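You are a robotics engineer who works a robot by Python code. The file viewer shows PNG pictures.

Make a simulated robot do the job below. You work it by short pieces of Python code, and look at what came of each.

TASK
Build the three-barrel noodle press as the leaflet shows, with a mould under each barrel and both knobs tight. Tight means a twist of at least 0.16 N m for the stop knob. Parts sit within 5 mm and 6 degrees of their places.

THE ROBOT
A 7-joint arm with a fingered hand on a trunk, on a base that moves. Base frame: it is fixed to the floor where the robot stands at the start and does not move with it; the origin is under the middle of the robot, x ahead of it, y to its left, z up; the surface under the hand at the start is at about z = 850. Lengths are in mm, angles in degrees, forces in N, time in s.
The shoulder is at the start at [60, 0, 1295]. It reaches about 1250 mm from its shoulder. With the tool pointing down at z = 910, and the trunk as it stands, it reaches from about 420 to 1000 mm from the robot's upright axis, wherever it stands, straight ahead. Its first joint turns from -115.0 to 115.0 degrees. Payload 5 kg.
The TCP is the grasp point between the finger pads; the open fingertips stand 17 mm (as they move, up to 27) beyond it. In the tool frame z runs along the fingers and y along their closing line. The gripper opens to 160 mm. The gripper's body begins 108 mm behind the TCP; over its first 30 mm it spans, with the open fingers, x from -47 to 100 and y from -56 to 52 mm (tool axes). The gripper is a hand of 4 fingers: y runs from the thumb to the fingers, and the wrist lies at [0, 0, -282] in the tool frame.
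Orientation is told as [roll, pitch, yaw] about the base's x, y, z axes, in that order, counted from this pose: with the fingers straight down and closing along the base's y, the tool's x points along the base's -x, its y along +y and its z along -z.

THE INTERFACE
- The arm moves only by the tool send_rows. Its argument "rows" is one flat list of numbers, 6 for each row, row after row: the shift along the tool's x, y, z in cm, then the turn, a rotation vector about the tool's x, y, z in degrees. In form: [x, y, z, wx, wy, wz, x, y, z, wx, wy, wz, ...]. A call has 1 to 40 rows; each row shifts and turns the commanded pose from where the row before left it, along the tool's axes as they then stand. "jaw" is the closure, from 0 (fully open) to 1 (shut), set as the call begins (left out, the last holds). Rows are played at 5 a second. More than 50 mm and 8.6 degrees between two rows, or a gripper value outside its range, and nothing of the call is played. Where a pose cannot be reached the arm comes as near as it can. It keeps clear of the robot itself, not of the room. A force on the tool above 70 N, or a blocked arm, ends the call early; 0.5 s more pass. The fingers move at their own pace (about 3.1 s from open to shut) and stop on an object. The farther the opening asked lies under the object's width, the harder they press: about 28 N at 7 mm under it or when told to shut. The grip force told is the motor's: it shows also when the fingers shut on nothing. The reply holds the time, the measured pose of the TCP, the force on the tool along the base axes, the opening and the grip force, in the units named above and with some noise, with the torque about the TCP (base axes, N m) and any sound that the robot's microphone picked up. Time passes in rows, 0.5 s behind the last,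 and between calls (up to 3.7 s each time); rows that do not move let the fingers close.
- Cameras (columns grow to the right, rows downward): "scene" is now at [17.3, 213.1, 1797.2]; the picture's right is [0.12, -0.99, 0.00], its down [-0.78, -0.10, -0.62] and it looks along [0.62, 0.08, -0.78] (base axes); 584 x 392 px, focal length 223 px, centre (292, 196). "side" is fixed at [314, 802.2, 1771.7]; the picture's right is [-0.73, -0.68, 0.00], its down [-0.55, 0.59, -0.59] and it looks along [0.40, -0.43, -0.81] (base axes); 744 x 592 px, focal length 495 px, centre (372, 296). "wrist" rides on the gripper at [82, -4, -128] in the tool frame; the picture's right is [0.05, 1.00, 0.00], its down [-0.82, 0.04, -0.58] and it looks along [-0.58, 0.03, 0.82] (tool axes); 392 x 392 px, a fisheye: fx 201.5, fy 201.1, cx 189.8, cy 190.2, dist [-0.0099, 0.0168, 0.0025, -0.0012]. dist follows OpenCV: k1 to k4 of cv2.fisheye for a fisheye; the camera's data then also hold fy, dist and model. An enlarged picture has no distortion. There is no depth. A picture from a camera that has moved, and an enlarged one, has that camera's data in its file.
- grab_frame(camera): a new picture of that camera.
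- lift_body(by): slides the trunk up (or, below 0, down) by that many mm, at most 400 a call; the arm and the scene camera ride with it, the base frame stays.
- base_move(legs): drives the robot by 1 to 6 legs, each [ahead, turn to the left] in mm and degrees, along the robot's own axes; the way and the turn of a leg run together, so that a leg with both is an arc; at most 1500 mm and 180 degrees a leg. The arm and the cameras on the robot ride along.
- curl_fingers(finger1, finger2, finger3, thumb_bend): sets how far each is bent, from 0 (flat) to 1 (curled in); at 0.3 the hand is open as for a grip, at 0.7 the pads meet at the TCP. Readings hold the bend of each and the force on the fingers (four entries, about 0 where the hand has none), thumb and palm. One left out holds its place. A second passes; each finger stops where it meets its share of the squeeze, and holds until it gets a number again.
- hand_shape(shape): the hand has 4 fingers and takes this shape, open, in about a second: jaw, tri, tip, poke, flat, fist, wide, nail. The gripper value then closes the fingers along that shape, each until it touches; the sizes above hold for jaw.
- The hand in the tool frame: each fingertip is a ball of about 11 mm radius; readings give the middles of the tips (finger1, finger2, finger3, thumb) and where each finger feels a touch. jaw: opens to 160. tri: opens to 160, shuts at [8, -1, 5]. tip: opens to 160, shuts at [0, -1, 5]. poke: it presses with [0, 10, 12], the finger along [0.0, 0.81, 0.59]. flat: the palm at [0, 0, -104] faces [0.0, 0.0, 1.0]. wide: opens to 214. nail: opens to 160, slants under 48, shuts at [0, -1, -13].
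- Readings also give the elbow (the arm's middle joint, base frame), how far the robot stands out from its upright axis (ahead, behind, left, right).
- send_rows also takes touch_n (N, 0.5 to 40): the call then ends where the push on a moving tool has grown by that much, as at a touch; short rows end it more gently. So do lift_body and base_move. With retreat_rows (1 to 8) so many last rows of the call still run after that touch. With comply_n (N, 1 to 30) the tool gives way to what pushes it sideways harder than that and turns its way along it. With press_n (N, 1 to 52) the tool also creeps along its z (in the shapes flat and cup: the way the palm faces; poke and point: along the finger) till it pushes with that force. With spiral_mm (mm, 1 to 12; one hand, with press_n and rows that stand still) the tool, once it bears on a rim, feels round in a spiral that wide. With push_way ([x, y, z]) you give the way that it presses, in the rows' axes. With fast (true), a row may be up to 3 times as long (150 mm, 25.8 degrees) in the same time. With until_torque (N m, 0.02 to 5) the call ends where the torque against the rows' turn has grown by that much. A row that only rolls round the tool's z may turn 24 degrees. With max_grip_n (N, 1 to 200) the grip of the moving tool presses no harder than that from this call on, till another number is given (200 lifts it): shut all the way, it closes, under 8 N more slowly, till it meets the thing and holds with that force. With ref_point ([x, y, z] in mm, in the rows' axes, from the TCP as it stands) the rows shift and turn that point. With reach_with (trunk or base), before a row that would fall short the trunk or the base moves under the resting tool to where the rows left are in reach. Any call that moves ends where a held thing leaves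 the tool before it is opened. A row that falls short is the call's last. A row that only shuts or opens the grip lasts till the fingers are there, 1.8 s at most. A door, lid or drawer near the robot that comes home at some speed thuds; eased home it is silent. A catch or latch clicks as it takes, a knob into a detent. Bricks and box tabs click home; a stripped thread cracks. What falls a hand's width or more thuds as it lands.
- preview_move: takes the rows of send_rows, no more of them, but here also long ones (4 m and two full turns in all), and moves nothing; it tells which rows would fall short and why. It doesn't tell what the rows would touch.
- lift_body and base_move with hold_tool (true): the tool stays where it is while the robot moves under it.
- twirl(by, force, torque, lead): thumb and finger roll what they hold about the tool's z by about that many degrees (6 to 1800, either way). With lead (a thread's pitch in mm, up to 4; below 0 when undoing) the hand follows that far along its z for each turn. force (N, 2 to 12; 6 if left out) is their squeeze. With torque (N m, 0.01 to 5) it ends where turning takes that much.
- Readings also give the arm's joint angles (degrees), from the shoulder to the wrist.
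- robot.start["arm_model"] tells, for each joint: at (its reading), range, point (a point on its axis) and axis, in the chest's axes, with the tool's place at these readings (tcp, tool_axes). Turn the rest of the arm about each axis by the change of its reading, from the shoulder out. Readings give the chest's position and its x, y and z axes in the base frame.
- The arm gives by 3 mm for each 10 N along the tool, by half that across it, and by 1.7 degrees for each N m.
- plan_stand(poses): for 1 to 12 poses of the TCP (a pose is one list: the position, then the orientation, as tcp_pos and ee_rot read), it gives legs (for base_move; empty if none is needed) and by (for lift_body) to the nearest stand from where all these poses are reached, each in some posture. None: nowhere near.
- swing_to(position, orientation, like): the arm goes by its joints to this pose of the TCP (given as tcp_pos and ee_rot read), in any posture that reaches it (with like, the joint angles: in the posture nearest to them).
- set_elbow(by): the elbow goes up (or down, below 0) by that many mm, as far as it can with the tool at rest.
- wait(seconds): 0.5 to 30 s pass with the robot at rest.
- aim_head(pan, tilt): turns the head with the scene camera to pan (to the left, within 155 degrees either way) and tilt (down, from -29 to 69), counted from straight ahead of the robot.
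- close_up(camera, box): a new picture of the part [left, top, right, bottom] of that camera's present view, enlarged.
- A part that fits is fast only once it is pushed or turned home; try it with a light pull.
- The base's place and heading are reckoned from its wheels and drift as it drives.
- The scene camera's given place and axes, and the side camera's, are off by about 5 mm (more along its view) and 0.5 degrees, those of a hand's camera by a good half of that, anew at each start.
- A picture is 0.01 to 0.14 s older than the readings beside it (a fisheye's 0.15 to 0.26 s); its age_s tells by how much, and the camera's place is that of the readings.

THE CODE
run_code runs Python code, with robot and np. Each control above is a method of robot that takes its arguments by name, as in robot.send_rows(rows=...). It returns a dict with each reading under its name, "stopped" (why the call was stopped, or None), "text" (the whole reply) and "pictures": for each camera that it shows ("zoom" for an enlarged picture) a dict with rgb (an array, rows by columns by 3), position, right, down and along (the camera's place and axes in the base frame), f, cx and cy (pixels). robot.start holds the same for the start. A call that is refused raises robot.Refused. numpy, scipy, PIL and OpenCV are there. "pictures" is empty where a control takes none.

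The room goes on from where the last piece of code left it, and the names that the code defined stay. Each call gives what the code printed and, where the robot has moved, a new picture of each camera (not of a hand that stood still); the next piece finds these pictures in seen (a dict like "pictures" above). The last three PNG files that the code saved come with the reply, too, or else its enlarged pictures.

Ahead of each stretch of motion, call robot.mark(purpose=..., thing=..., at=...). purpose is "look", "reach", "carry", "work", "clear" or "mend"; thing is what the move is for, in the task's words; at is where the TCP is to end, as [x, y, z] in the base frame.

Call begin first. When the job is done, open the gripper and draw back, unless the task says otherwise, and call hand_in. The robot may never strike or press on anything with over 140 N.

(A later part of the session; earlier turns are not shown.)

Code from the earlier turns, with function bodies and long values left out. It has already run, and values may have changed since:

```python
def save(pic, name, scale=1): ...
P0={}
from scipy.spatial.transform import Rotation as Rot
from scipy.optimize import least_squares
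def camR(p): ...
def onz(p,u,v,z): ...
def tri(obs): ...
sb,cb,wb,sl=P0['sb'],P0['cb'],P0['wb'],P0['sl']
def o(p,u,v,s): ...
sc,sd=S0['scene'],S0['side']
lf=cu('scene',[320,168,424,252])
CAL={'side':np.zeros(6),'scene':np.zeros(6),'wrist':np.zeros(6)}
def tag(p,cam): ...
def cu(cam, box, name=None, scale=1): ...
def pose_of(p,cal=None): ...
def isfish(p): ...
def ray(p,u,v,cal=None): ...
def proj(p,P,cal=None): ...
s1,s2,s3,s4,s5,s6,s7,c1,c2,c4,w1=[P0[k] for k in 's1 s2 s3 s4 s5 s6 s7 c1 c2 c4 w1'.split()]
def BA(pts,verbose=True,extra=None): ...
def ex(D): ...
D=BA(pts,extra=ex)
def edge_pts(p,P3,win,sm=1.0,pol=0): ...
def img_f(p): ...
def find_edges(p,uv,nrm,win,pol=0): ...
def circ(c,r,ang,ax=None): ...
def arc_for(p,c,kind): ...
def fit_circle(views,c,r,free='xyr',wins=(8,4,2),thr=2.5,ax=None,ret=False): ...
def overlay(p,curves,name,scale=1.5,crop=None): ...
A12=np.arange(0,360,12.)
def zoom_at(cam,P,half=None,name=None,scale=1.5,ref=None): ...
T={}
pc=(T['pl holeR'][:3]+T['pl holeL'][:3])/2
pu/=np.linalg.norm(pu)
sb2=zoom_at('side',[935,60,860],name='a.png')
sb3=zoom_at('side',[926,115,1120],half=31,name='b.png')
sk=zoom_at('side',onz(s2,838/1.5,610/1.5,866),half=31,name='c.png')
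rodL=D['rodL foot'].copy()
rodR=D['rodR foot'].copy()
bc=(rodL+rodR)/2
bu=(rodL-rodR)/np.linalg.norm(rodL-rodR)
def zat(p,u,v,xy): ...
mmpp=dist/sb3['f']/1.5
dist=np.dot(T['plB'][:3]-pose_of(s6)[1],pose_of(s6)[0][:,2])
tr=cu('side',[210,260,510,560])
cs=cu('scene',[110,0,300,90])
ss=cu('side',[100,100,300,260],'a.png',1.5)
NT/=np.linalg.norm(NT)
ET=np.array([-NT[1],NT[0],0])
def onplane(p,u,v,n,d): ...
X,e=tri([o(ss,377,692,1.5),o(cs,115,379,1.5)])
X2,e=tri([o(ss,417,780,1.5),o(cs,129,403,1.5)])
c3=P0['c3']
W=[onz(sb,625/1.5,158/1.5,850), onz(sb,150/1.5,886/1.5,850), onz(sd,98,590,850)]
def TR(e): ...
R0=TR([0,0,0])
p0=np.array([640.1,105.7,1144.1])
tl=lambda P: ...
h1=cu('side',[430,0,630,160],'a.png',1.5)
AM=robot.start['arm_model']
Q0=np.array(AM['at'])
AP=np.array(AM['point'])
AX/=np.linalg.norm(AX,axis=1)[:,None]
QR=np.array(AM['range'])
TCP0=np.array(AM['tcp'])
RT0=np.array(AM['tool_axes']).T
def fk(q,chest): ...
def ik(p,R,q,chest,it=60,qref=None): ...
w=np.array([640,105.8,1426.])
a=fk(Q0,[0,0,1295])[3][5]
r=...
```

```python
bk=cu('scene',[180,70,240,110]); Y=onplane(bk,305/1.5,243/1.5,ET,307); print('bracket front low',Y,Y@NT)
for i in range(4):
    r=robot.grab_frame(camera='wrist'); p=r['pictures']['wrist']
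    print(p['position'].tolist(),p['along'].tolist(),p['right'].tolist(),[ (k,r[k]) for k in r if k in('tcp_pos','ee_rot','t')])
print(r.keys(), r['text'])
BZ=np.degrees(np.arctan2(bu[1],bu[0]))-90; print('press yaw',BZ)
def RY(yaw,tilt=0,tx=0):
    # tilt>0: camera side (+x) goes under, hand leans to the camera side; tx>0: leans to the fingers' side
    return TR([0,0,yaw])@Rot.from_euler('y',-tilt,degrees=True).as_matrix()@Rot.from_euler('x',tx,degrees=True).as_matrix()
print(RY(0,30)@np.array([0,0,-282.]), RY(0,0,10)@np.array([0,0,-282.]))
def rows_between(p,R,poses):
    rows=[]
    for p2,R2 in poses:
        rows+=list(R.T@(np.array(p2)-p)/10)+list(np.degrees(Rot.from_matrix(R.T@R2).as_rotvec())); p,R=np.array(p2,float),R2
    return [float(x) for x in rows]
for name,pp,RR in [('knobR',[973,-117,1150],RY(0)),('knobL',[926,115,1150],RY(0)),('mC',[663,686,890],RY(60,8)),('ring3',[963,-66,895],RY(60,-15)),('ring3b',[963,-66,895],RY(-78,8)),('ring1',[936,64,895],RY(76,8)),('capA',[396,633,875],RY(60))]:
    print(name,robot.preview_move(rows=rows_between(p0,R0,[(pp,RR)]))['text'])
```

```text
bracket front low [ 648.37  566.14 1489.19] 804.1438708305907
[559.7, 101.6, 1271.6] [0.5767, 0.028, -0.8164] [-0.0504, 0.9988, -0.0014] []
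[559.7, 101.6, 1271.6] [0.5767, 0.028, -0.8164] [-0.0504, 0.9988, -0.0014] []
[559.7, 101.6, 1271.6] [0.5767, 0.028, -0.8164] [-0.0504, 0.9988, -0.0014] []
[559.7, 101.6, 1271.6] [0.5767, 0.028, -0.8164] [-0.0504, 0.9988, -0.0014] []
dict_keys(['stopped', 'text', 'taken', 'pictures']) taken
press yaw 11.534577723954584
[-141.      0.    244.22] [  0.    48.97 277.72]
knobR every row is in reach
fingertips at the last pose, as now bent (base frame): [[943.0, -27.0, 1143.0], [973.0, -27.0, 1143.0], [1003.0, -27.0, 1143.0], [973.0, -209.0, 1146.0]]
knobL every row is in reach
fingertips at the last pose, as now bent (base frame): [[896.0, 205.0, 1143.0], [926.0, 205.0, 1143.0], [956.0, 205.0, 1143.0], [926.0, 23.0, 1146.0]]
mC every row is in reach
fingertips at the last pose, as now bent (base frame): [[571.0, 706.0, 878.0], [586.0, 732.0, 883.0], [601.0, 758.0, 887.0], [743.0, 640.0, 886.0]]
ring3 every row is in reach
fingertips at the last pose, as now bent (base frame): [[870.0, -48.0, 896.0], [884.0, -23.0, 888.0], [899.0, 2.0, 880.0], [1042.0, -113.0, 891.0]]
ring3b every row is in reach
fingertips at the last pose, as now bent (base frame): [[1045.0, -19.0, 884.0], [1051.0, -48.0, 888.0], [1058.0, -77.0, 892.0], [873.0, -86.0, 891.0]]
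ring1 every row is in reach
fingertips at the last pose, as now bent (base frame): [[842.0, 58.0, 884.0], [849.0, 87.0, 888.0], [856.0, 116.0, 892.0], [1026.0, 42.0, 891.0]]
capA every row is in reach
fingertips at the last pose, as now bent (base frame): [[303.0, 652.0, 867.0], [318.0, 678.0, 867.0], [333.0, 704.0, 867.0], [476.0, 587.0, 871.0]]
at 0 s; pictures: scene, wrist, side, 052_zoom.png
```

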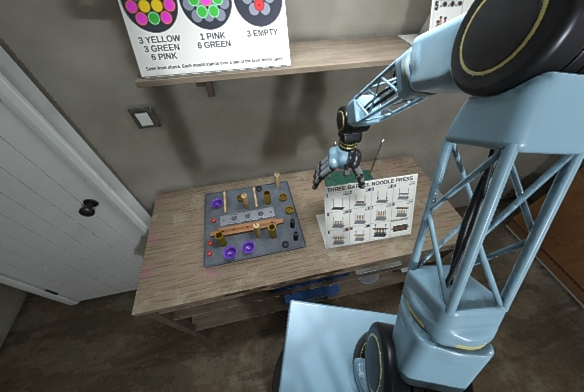

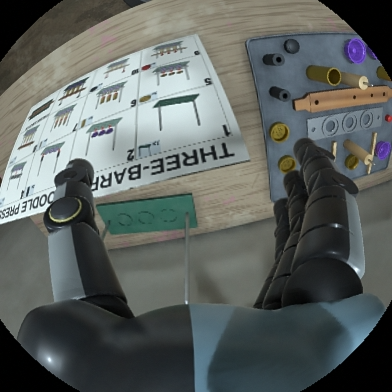

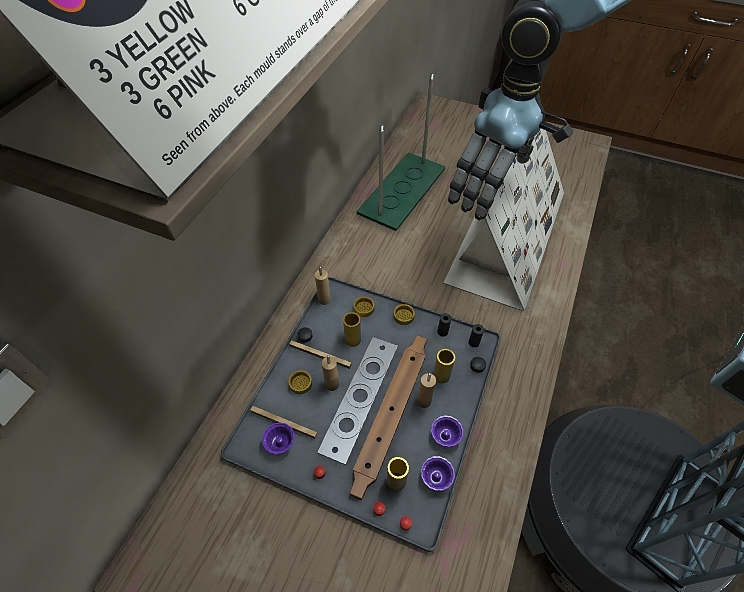

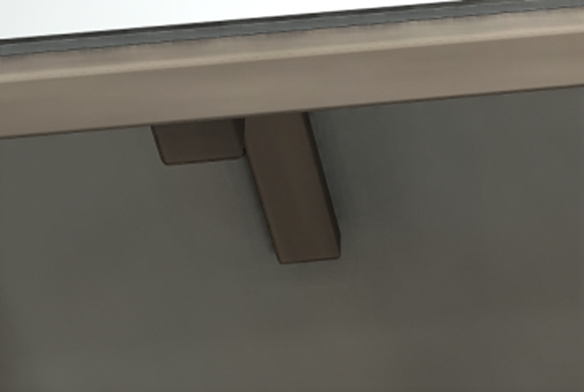

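```python
ZT=852.2; ZB=860.2
bw=np.array([bu[1],-bu[0],0]); bu[2]=0
def PB(u,w,z): return np.array([bc[0],bc[1],0])+bu*u+bw*w+np.array([0,0,z])
OB={}
def cyl(n,c,r,z0,z1): OB[n]=('c',np.array(c[:2],float),r,z0,z1)
def box(n,c,ex,h,ez=(0,0,1)):
    ex=np.array(ex,float); ex/=np.linalg.norm(ex); ez=np.array(ez,float); ez-=ex*(ez@ex); ez/=np.linalg.norm(ez)
    OB[n]=('b',np.array(c,float),np.array([ex,np.cross(ez,ex),ez]).T,np.array(h,float))
def sdf(ob,P):
    if ob[0]=='c':
        a=np.linalg.norm(P[:,:2]-ob[1],axis=1)-ob[2]; b=np.maximum(ob[3]-P[:,2],P[:,2]-ob[4])
        return np.hypot(np.maximum(a,0),np.maximum(b,0))+np.minimum(np.maximum(a,b),0)
    q=np.abs((P-ob[1])@ob[2])-ob[3]
    return np.linalg.norm(np.maximum(q,0),axis=1)+np.minimum(q.max(1),0)
POS={n:T[n][:2].copy() for n in 'barA barB barC dieA dieB dieC spA spB plA plB plC mA mB mC capA capB capC'.split()}
POS['knA']=np.array([799.2,494.6]); POS['knB']=np.array([483.9,301.0])
DIM={'bar':(17.5,80.3),'die':(23,15.3),'sp':(12,55),'pl':(14,94.6),'m':(30.3,27.1),'cap':(10,14.5),'kn':(16,19)}
def put(n,xy,z0):
    r,h=DIM[n[:-1]]; cyl(n,xy,r,z0,z0+h)
    if n[:-1]=='pl': cyl(n+'pin',xy,3,z0+h,z0+h+25)
def take(n):
    OB.pop(n,None); OB.pop(n+'pin',None)
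for n in POS: put(n,POS[n],ZT)
box('plate',np.r_[pc[:2],ZT+5],pu,[135,28.6,5.1])
barc=(T['bar hR'][:3]+T['bar hL'][:3])/2; baru=T['bar hL'][:3]-T['bar hR'][:3]; baru/=np.linalg.norm(baru)
box('beam',np.r_[barc[:2],ZT+8.1],baru,[135,22,8.1]); box('beamh',np.r_[barc[:2],ZT+8.1],baru,[175,12,8.1])
box('stick1',[742,504.5,858.5],NT,[70,5,6.5]); box('stick2',[687,655.5,858.5],NT,[70,5,6.5])
tc=[np.array(a) for a in [(879.6,345.8,853),(491.8,200.9,853),(332.3,633.2,853),(727.4,779.7,853)]]
for i in range(4):
    a,b=tc[i],tc[(i+1)%4]; box(f'rim{i}',(a+b)/2,b-a,[np.linalg.norm(b-a)/2,4,4])
box('table',NT*700+[0,0,ZT-50],NT,[315,1500,50]); box('wall',NT*1112+[0,0,1200],NT,[100,2000,1200])
box('shelf',NT*905+ET*(-80)+[0,0,1511.5],NT,[112,560,8.5]); box('poster',NT*905+ET*250+[0,0,1720],NT,[95,220,200])
for i,e in enumerate((307,-475)):
    box(f'brh{i}',NT*908+ET*e+[0,0,1495],NT,[108,13,9]); box(f'brv{i}',NT*1003+ET*e+[0,0,1433],NT,[12,13,70])
box('base',PB(0,0,855),bu,[140,59,5.2]); cyl('rodL',rodL,5,860,1128); cyl('rodR',rodR,5,860,1128)
lTL=D['leafTL']; lBL=D['leafBL']; lBR=D['leafBR']; le=(lBR-lBL); ls=lTL-lBL
box('leaf',lBL+le/2+ls/2,le,[np.linalg.norm(le)/2+2,4,np.linalg.norm(ls)/2+2],ls)
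lb=D['leafbackL']-lBL; box('leafback',lBL+le/2+lb*0.85+[0,0,100],le,[np.linalg.norm(le)/2,25,100])
def chain(ytip,sgn=1,x=0,ztip=None):
    best=None
    def pts(s):
        th=np.radians(np.array([34,18.4,10])+s*np.array([-24,-43.4,-65])); L=np.array([62.7,44.3,22.4])
        return np.r_[[[38,-110]],np.array([38,-110])+np.cumsum(np.c_[L*np.sin(th),L*np.cos(th)],0)]
    S=np.linspace(-0.6,1.05,34); s=np.interp(-ytip,[-pts(a)[-1,0] for a in S],S); P=pts(s)
    if ztip is not None: P[:,1]+=(ztip-P[-1,1])*np.array([0,.3,.8,1])
    out=[]
    for i,n in enumerate((6,4,2)):
        for t in np.arange(n)/n: 
            y,z=P[i]*(1-t)+P[i+1]*t; out.append([x,sgn*y,z,13.5 if i==0 else 12.5 if i==1 else 11.5])
    out.append([x,sgn*P[-1,0],P[-1,1],11]); return out
BODY=[[x,y,z,12] for x in np.linspace(-38,38,7) for y in np.linspace(-45,44,7) for z in np.linspace(-155,-120,4) if abs(x)==38 or y in(-45,44) or z==-120]
BODY+=[[0,0,z,36] for z in (-175,-195)]+[[0,0,-228,46],[0,0,-282,62]]+[[88,-4,-140,21],[60,-4,-135,11],[68,-4,-160,7]]
ZTIP=lambda w: None
IDLE={'tip':(124,None),'nail':(124,None)}
_hc={}
def hand(w,shape='jaw'):
    key=(round(w,1),shape)
    if key not in _hc:
        y=w/2+11; zt=ZTIP(w); S=list(BODY)+chain(y,1,0,zt)+chain(y+1,-1,0,zt)
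        for x in (30,-30):
            S+=chain(y,1,x,zt) if shape=='jaw' or (shape=='tri' and x==30) else chain(IDLE['tip'][0],1,x,IDLE['tip'][1])
        _hc[key]=np.array(S,float)
    return _hc[key]
def clear(p,R,w,shape='jaw',skip=(),extra=None,top=1):
    S=hand(w,shape)
    if extra is not None: S=np.r_[S,extra]
    P=S[:,:3]@R.T+p; out=[]
    for n,ob in OB.items():
        if n in skip: continue
        d=sdf(ob,P)-S[:,3]
        if n in('shelf','poster') or n.startswith('brh'): d=d+np.where(S[:,3]==62,21,0)
        i=d.argmin(); out.append((round(float(d[i]),1),n,S[i,:3].round().tolist()))
    out.sort(); return out[:top] if top>1 else out[0]
def arm_clear(q,chest):
    p,R,P,A=fk(q,chest); e,wr=P[3],P[5]; f0=P[4]; u=(wr-f0)/np.linalg.norm(wr-f0)
    S=[np.r_[e,80]]+[np.r_[f0+(wr-u*60-f0)*t,62-12*t] for t in np.linspace(0,1,10)]+[np.r_[wr+A[5]*k,41] for k in (-20,0,20)]+[np.r_[P[1]+(e-P[1])*t,80] for t in (.3,.6)]
    S=np.array(S); out=[]
    for n in ('shelf','poster','brh0','brh1','brv1','leaf','rodL','rodR','wall'):
        d=sdf(OB[n],S[:,:3])-S[:,3]; out.append((round(float(d.min()),1),n,int(d.argmin())))
    return min(out)
def tcp_for(c,R,zt): return np.array(c,float)-R@np.array([0,0,zt])
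def scan(n,c,tilt,w,shape='jaw',zt=15,yaws=range(-240,121,10),skip=()):
    s=''
    for y in yaws:
        R=RY(y,tilt); m=min(clear(tcp_for(np.array(c)+[0,0,dz],R,zt),R,w,shape,skip=(n,n+'pin','table','base')+tuple(skip)) for dz in (0,15,35,60))
        s+=f'{y}:{m[0]:.0f}{m[1] if m[0]<8 else ""} '
    print(n,tilt,s)
for n in ('mA','mB','mC'):
    for t in (-15,8): scan(n,np.r_[POS[n],874],t,72,yaws=range(-120,121,10))
for k,t in ((-1,-15),(-1,8),(0,8),(0,-15),(1,8)): scan(f'ring{k}',PB(66.2*k,0,882),t,70,yaws=range(-120,121,10))
```

```text
mA -15 -120:-16mB -110:-13mB -100:-8mB -90:-3barC -80:-9barC -70:-16barC -60:-18barC -50:-14barC -40:-14barC -30:-18barC -20:-16barC -10:-26barC 0:-22barC 10:-11barC 20:-8mB 30:-8mB 40:-5mB 50:1mB 60:8 70:8rim1 80:2rim1 90:0rim1 100:-1barC 110:-10barC 120:-17barC 
mA 8 -120:-10mB -110:-10mB -100:-5mB -90:-10barC -80:-21barC -70:-24barC -60:-13barC -50:-16barC -40:-13barC -30:-15barC -20:-20barC -10:-16barC 0:-8barC 10:-4mB 20:-8mB 30:-8mB 40:-5mB 50:-2mB 60:5mB 70:8 80:8 90:8 100:8rim1 110:6rim1 120:-1barC 
mB -15 -120:-9plB -110:-4plB -100:-9plB -90:-9plB -80:-17plB -70:-22plB -60:-14plB -50:-5plB -40:6plBpin -30:-2mA -20:-6mA -10:-6mA 0:-6mA 10:-6mA 20:-7mA 30:-7mA 40:-13mA 50:-14mA 60:-16mA 70:-13mA 80:-8mA 90:2rim1 100:0rim1 110:0rim1 120:1rim1 
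mB 8 -120:-8plB -110:-6plB -100:-8plB -90:-11plB -80:-8plB -70:-1plB -60:6plB -50:8 -40:4mA -30:-5mA -20:-12mA -10:-16mA 0:-15mA 10:-10mA 20:-7mA 30:-7mA 40:-8mA 50:-10mA 60:-10mA 70:-10mA 80:-9plB 90:-4plB 100:4plB 110:4rim1 120:4rim1 
mC -15 -120:0stick2 -110:0stick2 -100:-3stick2 -90:-7stick2 -80:-8stick2 -70:-7stick2 -60:0stick2 -50:8stick2 -40:2stick2 -30:-0stick2 -20:-0stick2 -10:-0stick2 0:0stick2 10:1stick2 20:2stick2 30:1stick2 40:0stick2 50:-0stick2 60:-0stick2 70:0stick2 80:3stick2 90:8 100:11 110:8 120:8stick2 
mC 8 -120:0stick2 -110:0stick2 -100:3stick2 -90:4stick2 -80:4stick2 -70:4stick2 -60:8stick2 -50:8 -40:3stick2 -30:0stick2 -20:0stick2 -10:0stick2 0:0stick2 10:1stick2 20:2stick2 30:1stick2 40:0stick2 50:0stick2 60:0stick2 70:0stick2 80:2stick2 90:8stick2 100:2stick2 110:-4stick2 120:-4stick2 
ring-1 -15 -120:-11rodR -110:-18rodR -100:-27rodR -90:-35rodR -80:-40rodR -70:-38rodR -60:-30rodR -50:-21rodR -40:-12rodR -30:-16rodR -20:-18rodR -10:-13rodR 0:-11rodR 10:-15rodR 20:-8rodR 30:-6wall 40:-3wall 50:2wall 60:5rodR 70:-3rodR 80:-10rodR 90:-17rodR 100:-18rodR 110:-12rodR 120:-5rodR 
ring-1 8 -120:-1rodR -110:8 -100:13 -90:16 -80:16 -70:17 -60:14 -50:11 -40:5rodR -30:-0rodR -20:-8rodR -10:-13rodR 0:-10rodR 10:-13rodR 20:-14rodR 30:-15rodR 40:-15rodR 50:-13rodR 60:-16rodR 70:-22rodR 80:-27rodR 90:-31rodR 100:-32rodR 110:-32rodR 120:-28rodR 
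ring0 8 -120:19 -110:26 -100:14 -90:-5rodL -80:-16rodL -70:-3rodL -60:16 -50:28 -40:26 -30:31 -20:29 -10:33 0:40 10:41 20:40 30:38 40:39 50:32 60:26 70:26 80:14 90:-5rodR 100:-16rodR 110:-3rodR 120:16 
ring0 -15 -120:18 -110:10 -100:2rodR -90:-4rodR -80:-7rodR -70:-6rodR -60:0rodR -50:9 -40:14 -30:10 -20:0wall -10:-7wall 0:-13wall 10:-16wall 20:-18wall 30:-17wall 40:-13wall 50:-8wall 60:0wall 70:10 80:2rodL 90:-4rodL 100:-7rodL 110:-6rodL 120:0rodL 
ring1 8 -120:-16rodL -110:-22rodL -100:-27rodL -90:-31rodL -80:-32rodL -70:-32rodL -60:-28rodL -50:-23rodL -40:-18rodL -30:-12rodL -20:-13rodL -10:-13rodL 0:-16rodL 10:-15rodL 20:-9rodL 30:-18rodL 40:-12rodL 50:-10rodL 60:-1rodL 70:8 80:13 90:16 100:16 110:17 120:14
at 0 s; pictures: none, as the robot has not moved
```

```python
ST={'p':np.array([640.0,105.8,1144.2]),'e':np.array([0.,0,0]),'r':robot.start,'w':160,'shape':'jaw','held':None}
LOG=[]
def path(wps,vmax=45,wmax=7.8,acc=14,blend=60,v0=None,v1=None):
    """wps: list of [x,y,z,yaw,tilt,tx(,blend)] ; starts from ST"""
    K=[np.r_[ST['p'],ST['e']]]+[np.array(w[:6],float) for w in wps]; B=[0]+[(w[6] if len(w)>6 else blend) for w in wps]
    def dist(a,b): return max(np.linalg.norm((b-a)[:3]),np.linalg.norm((b-a)[3:])*vmax/wmax,1e-6)
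    C=[K[0]]
    for i in range(1,len(K)-1):
        la,lb=dist(K[i-1],K[i]),dist(K[i],K[i+1])
        fa=min(B[i]/la,0.5 if i>1 else 0.8); fb=min(B[i]/lb,0.5 if i<len(K)-2 else 0.8)
        a=K[i]+(K[i-1]-K[i])*fa; b=K[i]+(K[i+1]-K[i])*fb
        for t in np.linspace(0,1,21): C.append((1-t)**2*a+2*t*(1-t)*K[i]+t*t*b)
    C.append(K[-1]); C=np.array(C)
    s=np.r_[0,np.cumsum([dist(C[i],C[i+1]) for i in range(len(C)-1)])]; L=s[-1]
    for n in range(1,200):
        k=np.arange(n); v=np.minimum(vmax,np.minimum((v0 or acc*.8)+acc*k,(v1 or acc*.6)+acc*(n-1-k)))
        if v.sum()>=L-1e-6: break
    sk=np.cumsum(v)*L/v.sum()
    return np.array([[np.interp(a,s,C[:,j]) for j in range(6)] for a in sk])
def held_spheres(R):
    return ST['held']
def check(Pth,w=None,skip=(),verbose=True):
    w=ST['w'] if w is None else w
    A=np.r_[[np.r_[ST['p'],ST['e']]],Pth]; A=np.array([A[i]*(1-t)+A[i+1]*t for i in range(len(A)-1) for t in (.25,.5,.75,1)])
    res=[clear(a[:3],RY(*a[3:]),w,ST['shape'],skip=skip,extra=ST['held']) for a in A]
    q=np.array(ST['r']['joint angles'],float); ch=ST['r']['chest position']; ac=[]; j7=[]
    for a in Pth:
        q,e=ik(a[:3],RY(*a[3:]),q,ch); ac.append(arm_clear(q,ch)); j7.append(q[6])
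    by={}
    for i,(d,n,s) in enumerate(res):
        if n not in by or d<by[n][0]: by[n]=(d,i//4,s)
    if verbose: print('rows',len(Pth),'hand',sorted([(v[0],n,v[1],v[2]) for n,v in by.items()])[:4],'arm',min(ac),'q_end',q.round(0),'j7',round(min(j7)),round(max(j7)),'ikerr',round(e,4))
    return min(r[0] for r in res),min(ac)[0]
def rows_of(Pth): return rows_between(ST['p'],RY(*ST['e']),[(a[:3],RY(*a[3:])) for a in Pth])
def meas(r=None):
    r=r or ST['r']; return np.array(r['tcp_pos'],float),TR(r['ee_rot'])
def report(r,full=False):
    p,R=meas(r); dr=np.degrees(Rot.from_matrix(R@RY(*ST['e']).T).as_rotvec())
    print('t',r['t'],'stop:',r['stopped'],'| tcp',p,'dp',p-ST['p'],'drot',dr,'| F',r['contact_force'],'T',r['torque'],'| w',r['gripper_width'],'grip',r['grasp_force'])
    print('   tips',np.array(r['fingertips']).tolist(),'ff',r['finger forces'],'q',r['joint angles'],'chest',r['chest position'],'armclear',arm_clear(np.array(r['joint angles']),r['chest position']))
    known=('t:','tcp_pos','ee_rot','contact_force','torque','gripper_width','grasp_force','shape','bend','finger forces','fingertips','joint angles','elbow','trunk travel','robot x','stands out','chest','head pan')
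    for l in r['text'].split('\n'):
        if l.strip() and (full or not l.startswith(known)): print('   >',l)
def done(r):
    ST['r']=r
    for k,p in r.get('pictures',{}).items(): tag(p,k)
    LOG.append((ST['p'].copy(),ST['e'].copy(),{k:v for k,v in r.items() if k!='pictures'}))
def JAW(w): return float(np.clip(1-w/160,0,1))
def run(Pth,w=None,still=0,quiet=False,**kw):
    Pth=np.array(Pth,float)
    if still: Pth=np.r_[Pth,[Pth[-1]]*still]
    if w is not None: kw['jaw']=JAW(w); ST['w']=w
    for i in range(0,len(Pth),40):
        part=Pth[i:i+40]; old=(ST['p'].copy(),ST['e'].copy()); off=meas()[0]-ST['p']
        r=robot.send_rows(rows=rows_of(part),**kw)
        ST['p'],ST['e']=part[-1,:3].copy(),part[-1,3:].copy()
        if r['stopped'] or 'press_n' in kw or 'comply_n' in kw:
            ST['p']=meas(r)[0]-np.clip(off,-1,1)
            A=np.r_[[np.r_[old[0],old[1]]],part]
            if np.ptp(A[:,3:],axis=0).max()>1e-6:
                F=np.array([A[j]*(1-t)+A[j+1]*t for j in range(len(A)-1) for t in np.linspace(0,1,21)])
                Rm=meas(r)[1]; ST['e']=F[np.argmin([Rot.from_matrix(Rm.T@RY(*f[3:])).magnitude() for f in F]),3:].copy()
        done(r)
        if r['stopped']: break
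    if not quiet: report(r)
    return r
def go(wps,w=None,skip=(),dry=False,minc=3,pk={},cw=None,**kw):
    Pth=path(wps,**pk); c,a=check(Pth,cw if cw is not None else (w if w is not None and ST['held'] is None else None),skip)
    if len(Pth)<=40:
        t=robot.preview_move(rows=rows_of(Pth))['text'].split('\n')[0]
        if not t.startswith('every row'): print('PREVIEW',t); return None
    if dry: return Pth
    if c<minc or a<8: print('NOT RUN: clearance'); return None
    return run(Pth,w,**kw)
def W(p,e,b=None): return list(p)+list(e)+([b] if b is not None else [])
def mark(purpose,thing,at): robot.mark(purpose=purpose,thing=thing,at=[float(round(x,1)) for x in at])
eB=(-52,8,0); gB=tcp_for(np.r_[POS['mB'],874],RY(*eB),15)
mark('reach','mould',gB)
r=go([W([560,290,1130],(-25,4,0),120),W(gB+[0,0,150],eB,70),W(gB+[0,0,65],eB)],w=74)
```

```text
rows 14 hand [(6.0, 'leaf', 0, [0.0, 48.0, 13.0]), (13.3, 'plB', 13, [-30.0, 48.0, 13.0]), (23.9, 'plBpin', 11, [-30.0, 48.0, 13.0])] arm (134.5, 'shelf', 13) q_end [-56.  43.  -2. 111. -13.  28.  28.] j7 -69 28 ikerr 0.0002
t 3.4 stop: None | tcp [440.4 465.4 953.5] dp [-0.17  0.65 -0.35] drot [-0.4   0.19 -0.06] | F [-0.3, -0.1, -0.2] T [-0.03, 0.02, 0.01] | w 74.1 grip 0.1
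   tips [[30.1, 47.5, 6.4], [0.4, 47.4, 5.6], [-29.3, 46.8, 5.8], [0.1, -50.7, 3.7]] ff [0.0, 0.0, 0.0, 0.1, 0.0, 0.0] q [-55.8, 43.3, -1.8, 111.1, -13.6, 28.9, 28.6] chest [0.6, -0.0, 1295.0] armclear (259.9, 'shelf', 6)
   > joints allow a turn about the tool's z of: [210.0, -240.0]
at 3 s; pictures: scene, wrist, side
```

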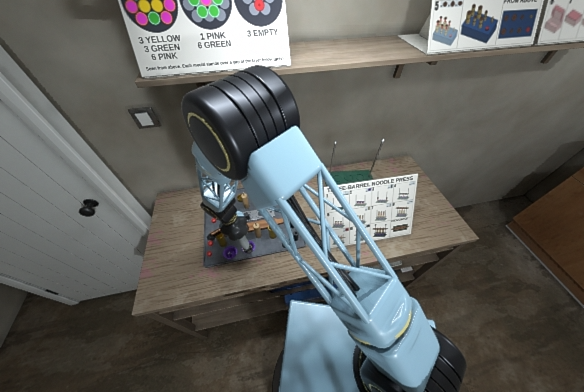

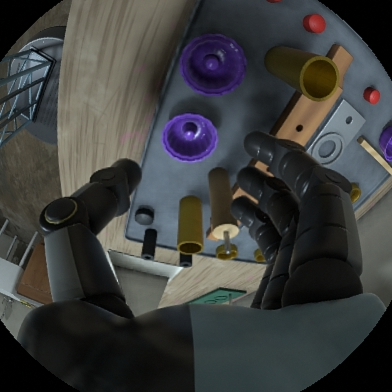

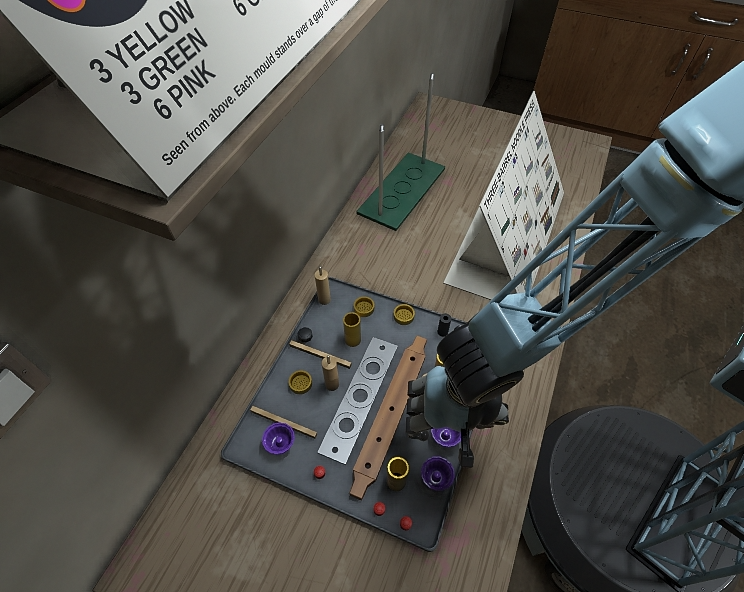

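```python
ZTIP=lambda w: 5.0
_hc.clear()
def wref(): return tag(robot.grab_frame(camera='wrist')['pictures']['wrist'],'wrist')
def wz(P,half,ref=None,name=None,scale=2.5):
    return zoom_at('wrist',P,half,name,scale,ref)
MC={}  # model circles: name -> (centre, r, kind)
for n in ('barA','barB','barC'): MC[n+'.i']=(T[n][:3].copy(),14.75,'all'); MC[n+'.o']=(T[n][:3].copy(),17.52,'all')
for n in ('dieA','dieB','dieC'): MC[n+'.i']=(T[n][:3].copy(),19.6,'all'); MC[n+'.o']=(T[n][:3].copy(),23.04,'all')
for n in ('spA','spB'): MC[n+'.i']=(T[n][:3].copy(),5.51,'all'); MC[n+'.o']=(T[n][:3].copy(),12.01,'all')
for n in ('plA','plB','plC'): MC[n+'.o']=(T[n][:3].copy(),13.96,'all')
for n in ('capA','capB','capC'): MC[n+'.o']=(T[n][:3].copy(),9.9,'far'); MC[n+'.b']=(np.r_[T[n][:2],852.2],10,'near')
for n in ('pl holeR','pl holeL'): MC['plate.'+n]=(T[n][:3].copy(),T[n][3],'all')
for k in (-1,0,1): MC[f'plate.h{k}']=(pc+pu*66.2*k,15.05,'all')
for n in ('bar hR','bar hL','bar hM','bar h1'): MC['beam.'+n]=(T[n][:3].copy(),T[n][3],'all')
for n in ('mA','mB','mC'): MC[n+'.o']=(T[n][:3].copy(),29.7,'all')
for k in (-1,0,1): MC[f'ring{k}.i']=(PB(66.2*k,0,863.33),22.2,'far'); MC[f'ring{k}.o']=(PB(66.2*k,0,863.33),24.43,'near')
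ref=wref()
za=cu('wrist',[150,20,300,170]); zb=cu('wrist',[255,0,385,170]); zc=cu('wrist',[125,180,265,300])
cur=[circ(c,r,A12) for c,r,k in MC.values()]
overlay(za,cur,'a.png',2.5); overlay(zb,cur,'b.png',2.5); overlay(zc,cur,'c.png',2.5)
print(za['f'],zb['f'],zc['f'])
```

```text
325.5 192.2 482.1
at 3 s; pictures: a.png, b.png, c.png
```

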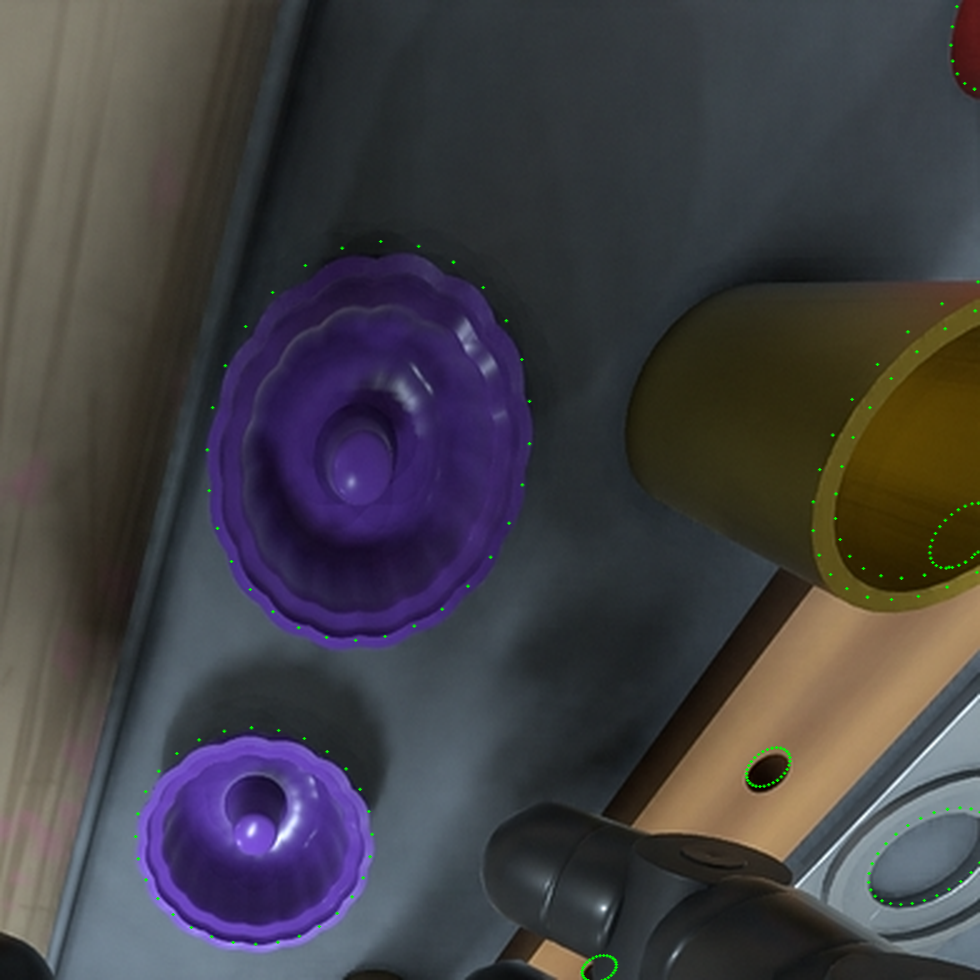

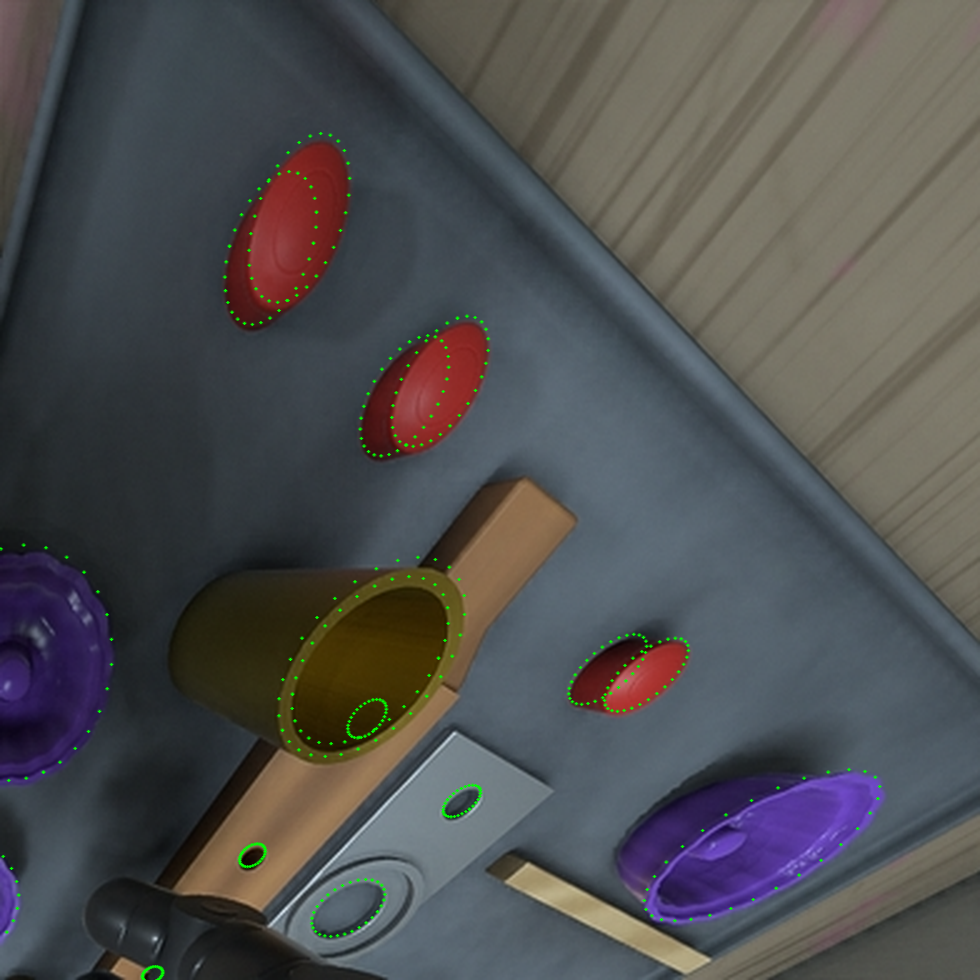

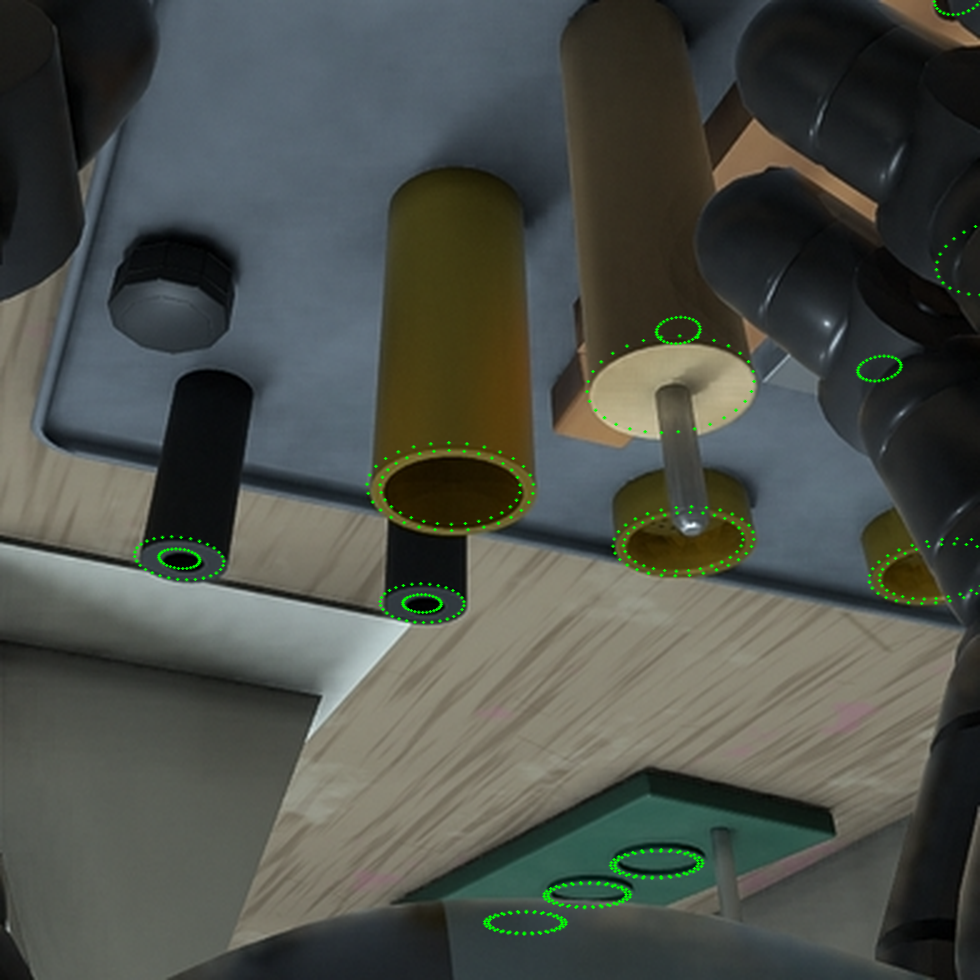

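```python
G={'R':np.eye(3),'t':np.zeros(3)}   # reported(base) -> model frame
def rep_pose(p):
    if '_R' not in p:
        R=np.array([p['right'],p['down'],p['along']],float).T
        U,_,Vt=np.linalg.svd(R); p['_R']=U@Vt
    return p['_R'],np.array(p['position'],float)
def pose_of(p,cal=None):
    if 'fix' in p: return p['fix']
    R,t=rep_pose(p); c=(cal or CAL)[p['cam']]
    R2,t2=R@Rot.from_rotvec(np.radians(c[3:])).as_matrix(), t+R@c[:3]
    if p['cam']=='wrist': return G['R']@R2, G['R']@t2+G['t']
    return R2,t2
def meas(r=None):
    r=r or ST['r']; return G['R']@np.array(r['tcp_pos'],float)+G['t'],G['R']@TR(r['ee_rot'])
def tiles(ref,boxes=None):
    return [cu('wrist',b) for b in boxes]
def edges_for(p,c,r,kind,win,thr=3,ax=None,pol=0):
    ang=arc_for(p,c,kind); uv=proj(p,circ(c,r,ang,ax)); t=proj(p,circ(c,r,ang+.5,ax))-uv
    n=np.c_[t[:,1],-t[:,0]]; n/=np.linalg.norm(n,axis=1)[:,None]
    out=proj(p,circ(c,r+.5,ang,ax))-uv; n*=np.sign((n*out).sum(1))[:,None]
    e,st=find_edges(p,uv,n,win,pol); m=st>thr
    return circ(c,r,ang,ax)[m],n[m],e[m]
def pnp(sets,wins=(6,4,3,2,2),init=None):
    """sets: list of (pic,[circle names]); all of one capture"""
    pics=[s[0] for s in sets]
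    for p in pics: p.pop('fix',None)
    R0_,t0=init or pose_of(pics[0]); x=np.zeros(6)
    def setp(x):
        for p in pics: p['fix']=(R0_@Rot.from_rotvec(np.radians(x[3:])).as_matrix(),t0+R0_@x[:3])
    for win in wins:
        setp(x); E=[]
        for p,names in sets:
            L=[edges_for(p,*MC[n],win) for n in names]; E.append((p,*[np.concatenate([l[i] for l in L]) for i in range(3)]))
        def f(y):
            setp(y); return np.r_[np.concatenate([((proj(p,P)-e)*n).sum(1) for p,P,n,e in E]),y[:3]/5,y[3:]/1]
        s=least_squares(f,x,loss='cauchy',f_scale=0.5); x=s.x
    res=f(x)[:-6]; cov=np.linalg.inv(s.jac.T@s.jac)
    print('pnp adj',x,'med',np.median(abs(res)).round(2),(abs(res)<1).sum(),len(res),'sd',np.sqrt(np.diag(cov))*1.5)
    return pics[0]['fix']
def pnp_pts(obs):
    p0_=obs[0][0]; 
    for ob in obs: ob[0].pop('fix',None)
    R0_,t0=pose_of(p0_)
    def f(x):
        F=(R0_@Rot.from_rotvec(np.radians(x[3:])).as_matrix(),t0+R0_@x[:3])
        for ob in obs: ob[0]['fix']=F
        return np.r_[np.concatenate([proj(p,P)[0]-[u,v] for p,u,v,P in obs]),x[:3]/5,x[3:]]
    s=least_squares(f,np.zeros(6)); f(s.x); print('pts',s.x,np.abs(s.fun).max()); return p0_['fix']
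ini=pnp_pts([(*o(za,768,773,2.5),T['bar h1'][:3]),(*o(za,255,843,2.5),T['mB'][:3]),(*o(zb,372,667,2.5),T['barC'][:3]),(*o(zb,462,803,2.5),T['pl holeL'][:3]),(*o(zc,452,492,2.5),T['barB'][:3]),(*o(zc,672,391,2.5),T['plB'][:3]),(*o(zc,180,560,2.5),T['spB'][:3]),(*o(zc,423,604,2.5),T['spA'][:3])])
F1=pnp([(za,['beam.bar h1','barC.i','barC.o','plate.h1']),(zb,['barC.i','barC.o','capA.o','capA.b','capB.o','capB.b','capC.o','capC.b','plate.pl holeL','plate.h1','beam.bar h1']),(zc,['barB.i','barB.o','plB.o','spA.o','spB.o','spA.i','spB.i','dieB.o','ring1.o'])],wins=(3,2,2),init=ini)
overlay(za,cur,'a.png',2.5); overlay(zc,cur,'c.png',2.5)
F0=pnp([(w1,['barB.i','barB.o','plB.o','spA.o','spB.o','spA.i','spB.i','dieB.o','beam.bar h1','beam.bar hM','beam.bar hR','beam.bar hL','plate.pl holeL','plate.pl holeR','plate.h1','plate.h0','plate.h-1']),(wb,['ring1.o','ring0.o','ring-1.o','ring1.i','ring0.i','ring-1.i'])],wins=(2,2))
HE=[(rep_pose(w1),F0),(rep_pose(za),F1)]
def handeye(verbose=True):
    def unpack(x): return x[:6],Rot.from_rotvec(np.radians(x[9:12])).as_matrix(),x[6:9]
    c0=np.array([700,300,900.])
    def f(x):
        c,Rg,tg=unpack(x); r=[]
        for (R,t),(Rf,tf) in HE:
            R2=Rg@R@Rot.from_rotvec(np.radians(c[3:])).as_matrix(); t2=Rg@(t+R@c[:3]-c0)+c0+tg
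            a=np.array([0,0,150.])
            r+=list(((t2+R2@a)-(tf+Rf@a))/0.4)+list(np.degrees(Rot.from_matrix(Rf@R2.T).as_rotvec())/0.12)
        return np.r_[r,c/[2.2,2.2,3.5,.25,.25,.25],tg/3,x[9:12]/.25]
    s=least_squares(f,np.zeros(12),loss='soft_l1'); c,Rg,tg=unpack(s.x)
    sd=np.sqrt(np.diag(np.linalg.inv(s.jac.T@s.jac)))
    if verbose: print('X',c,'G',s.x[6:],'\n sd',sd,'\n',(s.fun[:-12].reshape(-1,6)*[.4,.4,.4,.12,.12,.12]).round(2))
    return c,Rg,c0+tg-Rg@c0
c,Rg,tg=handeye()
```

```text
pts [-0.85 -0.36  0.52 -0.01  0.13 -0.07] 1.7872054170683782
pnp adj [ 0.66 -1.78 -1.22 -0.15 -0.2   0.16] med 0.14 1709 1758 sd [0.12 0.13 0.06 0.02 0.03 0.02]
pnp adj [-0.95 -0.62  0.33  0.01  0.1   0.08] med 0.15 1715 1824 sd [0.36 0.87 0.19 0.1  0.04 0.04]
X [-1.39 -2.02 -0.68 -0.05  0.23  0.12] G [ 0.6   0.87 -2.4   0.01  0.04  0.01] 
 sd [1.34 2.08 2.18 0.13 0.17 0.16 0.85 1.03 2.72 0.09 0.14 0.17] 
 [[-0.04  0.06 -0.01  0.07  0.07  0.06]
 [ 0.03 -0.08  0.04 -0.08 -0.05 -0.05]]
at 3 s; pictures: a.png, c.png
```

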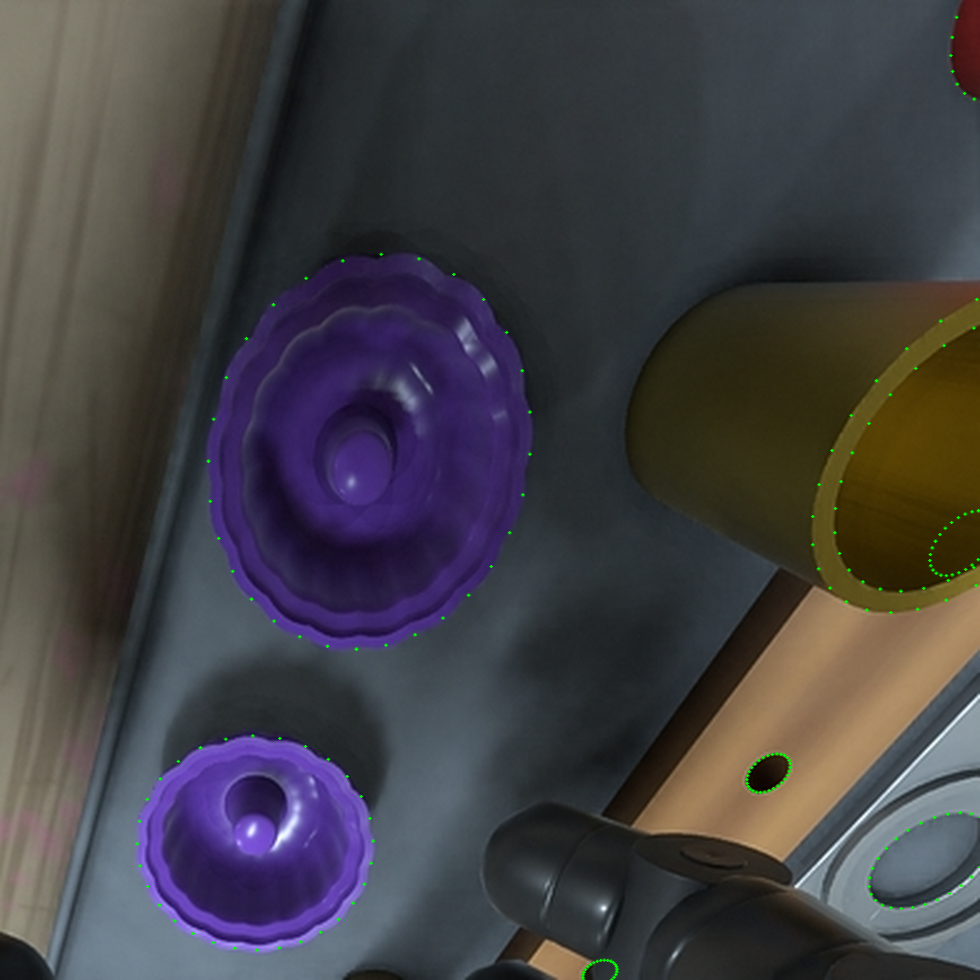

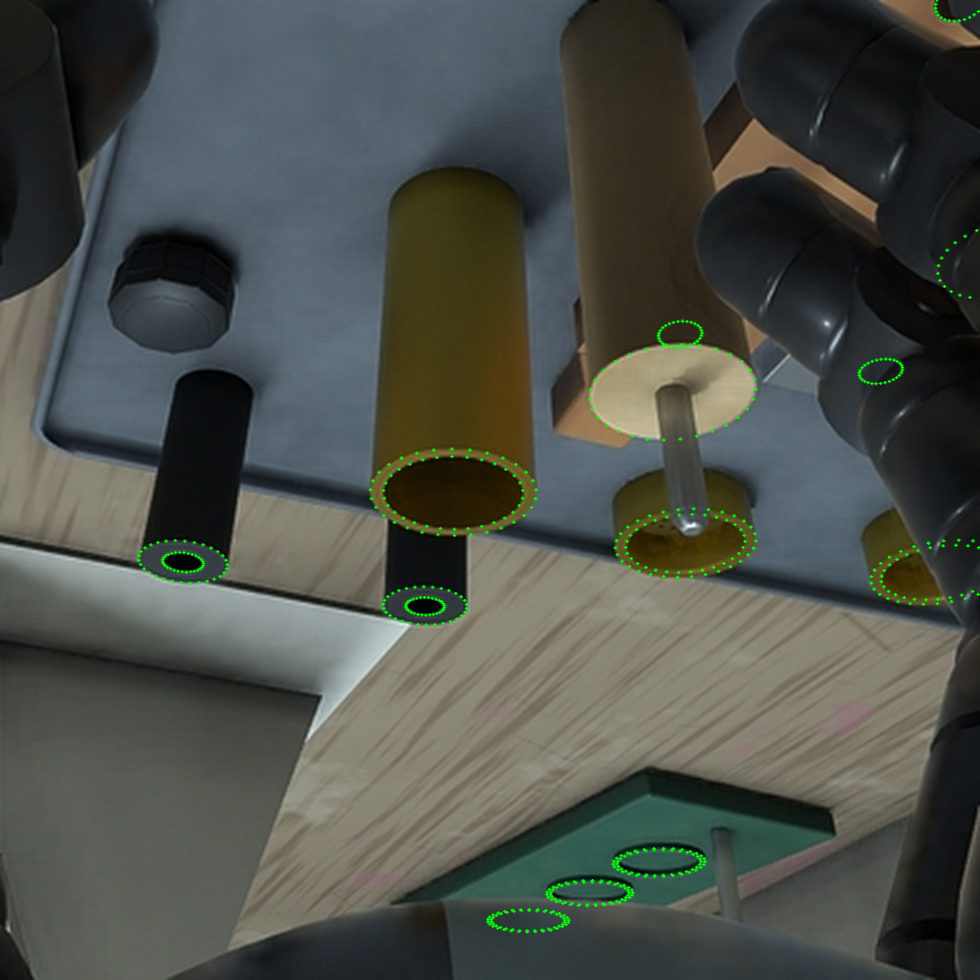

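```python
def setG(c,Rg,tg):
    Rb=G['R'].T@RY(*ST['e']); pb=G['R'].T@(ST['p']-G['t'])
    G['R'],G['t']=Rg,tg; CAL['wrist']=c.copy()
    ST['p']=Rg@pb+tg; ST['e']=E_of(Rg@Rb,ST['e'])
def E_of(R,near):
    s=least_squares(lambda e:Rot.from_matrix(R.T@RY(*e)).as_rotvec()*57.3,np.array(near,float)); return s.x
def sph(p,c,r):
    t=pose_of(p)[1]; d=c-t; L=np.linalg.norm(d); a=d/L
    ax=a if abs(a[0])<0.95 else a+1e-3
    return circ(c-a*r*r/L,r*np.sqrt(1-(r/L)**2),np.arange(0,360,9.),ax)
ST['e']=np.array(ST['e'],float); setG(c,Rg,tg)
pm,Rm=meas(); tips=np.array([[30,47.3,6],[0,47.3,6],[-30,47.3,6],[0,-50.3,3.8]])
zf=cu('wrist',[215,115,315,235]); zt_=cu('wrist',[85,140,165,220])
for p,n in ((zf,'a.png'),(zt_,'b.png')): overlay(p,[sph(p,Rm@t+pm,11) for t in tips],n,2.5)
sh=zoom_at('side',pm,half=62); overlay(sh,[sph(sh,Rm@t+pm,11) for t in tips],'c.png',1.5)
```

```text
at 3 s; pictures: a.png, b.png, c.png
```

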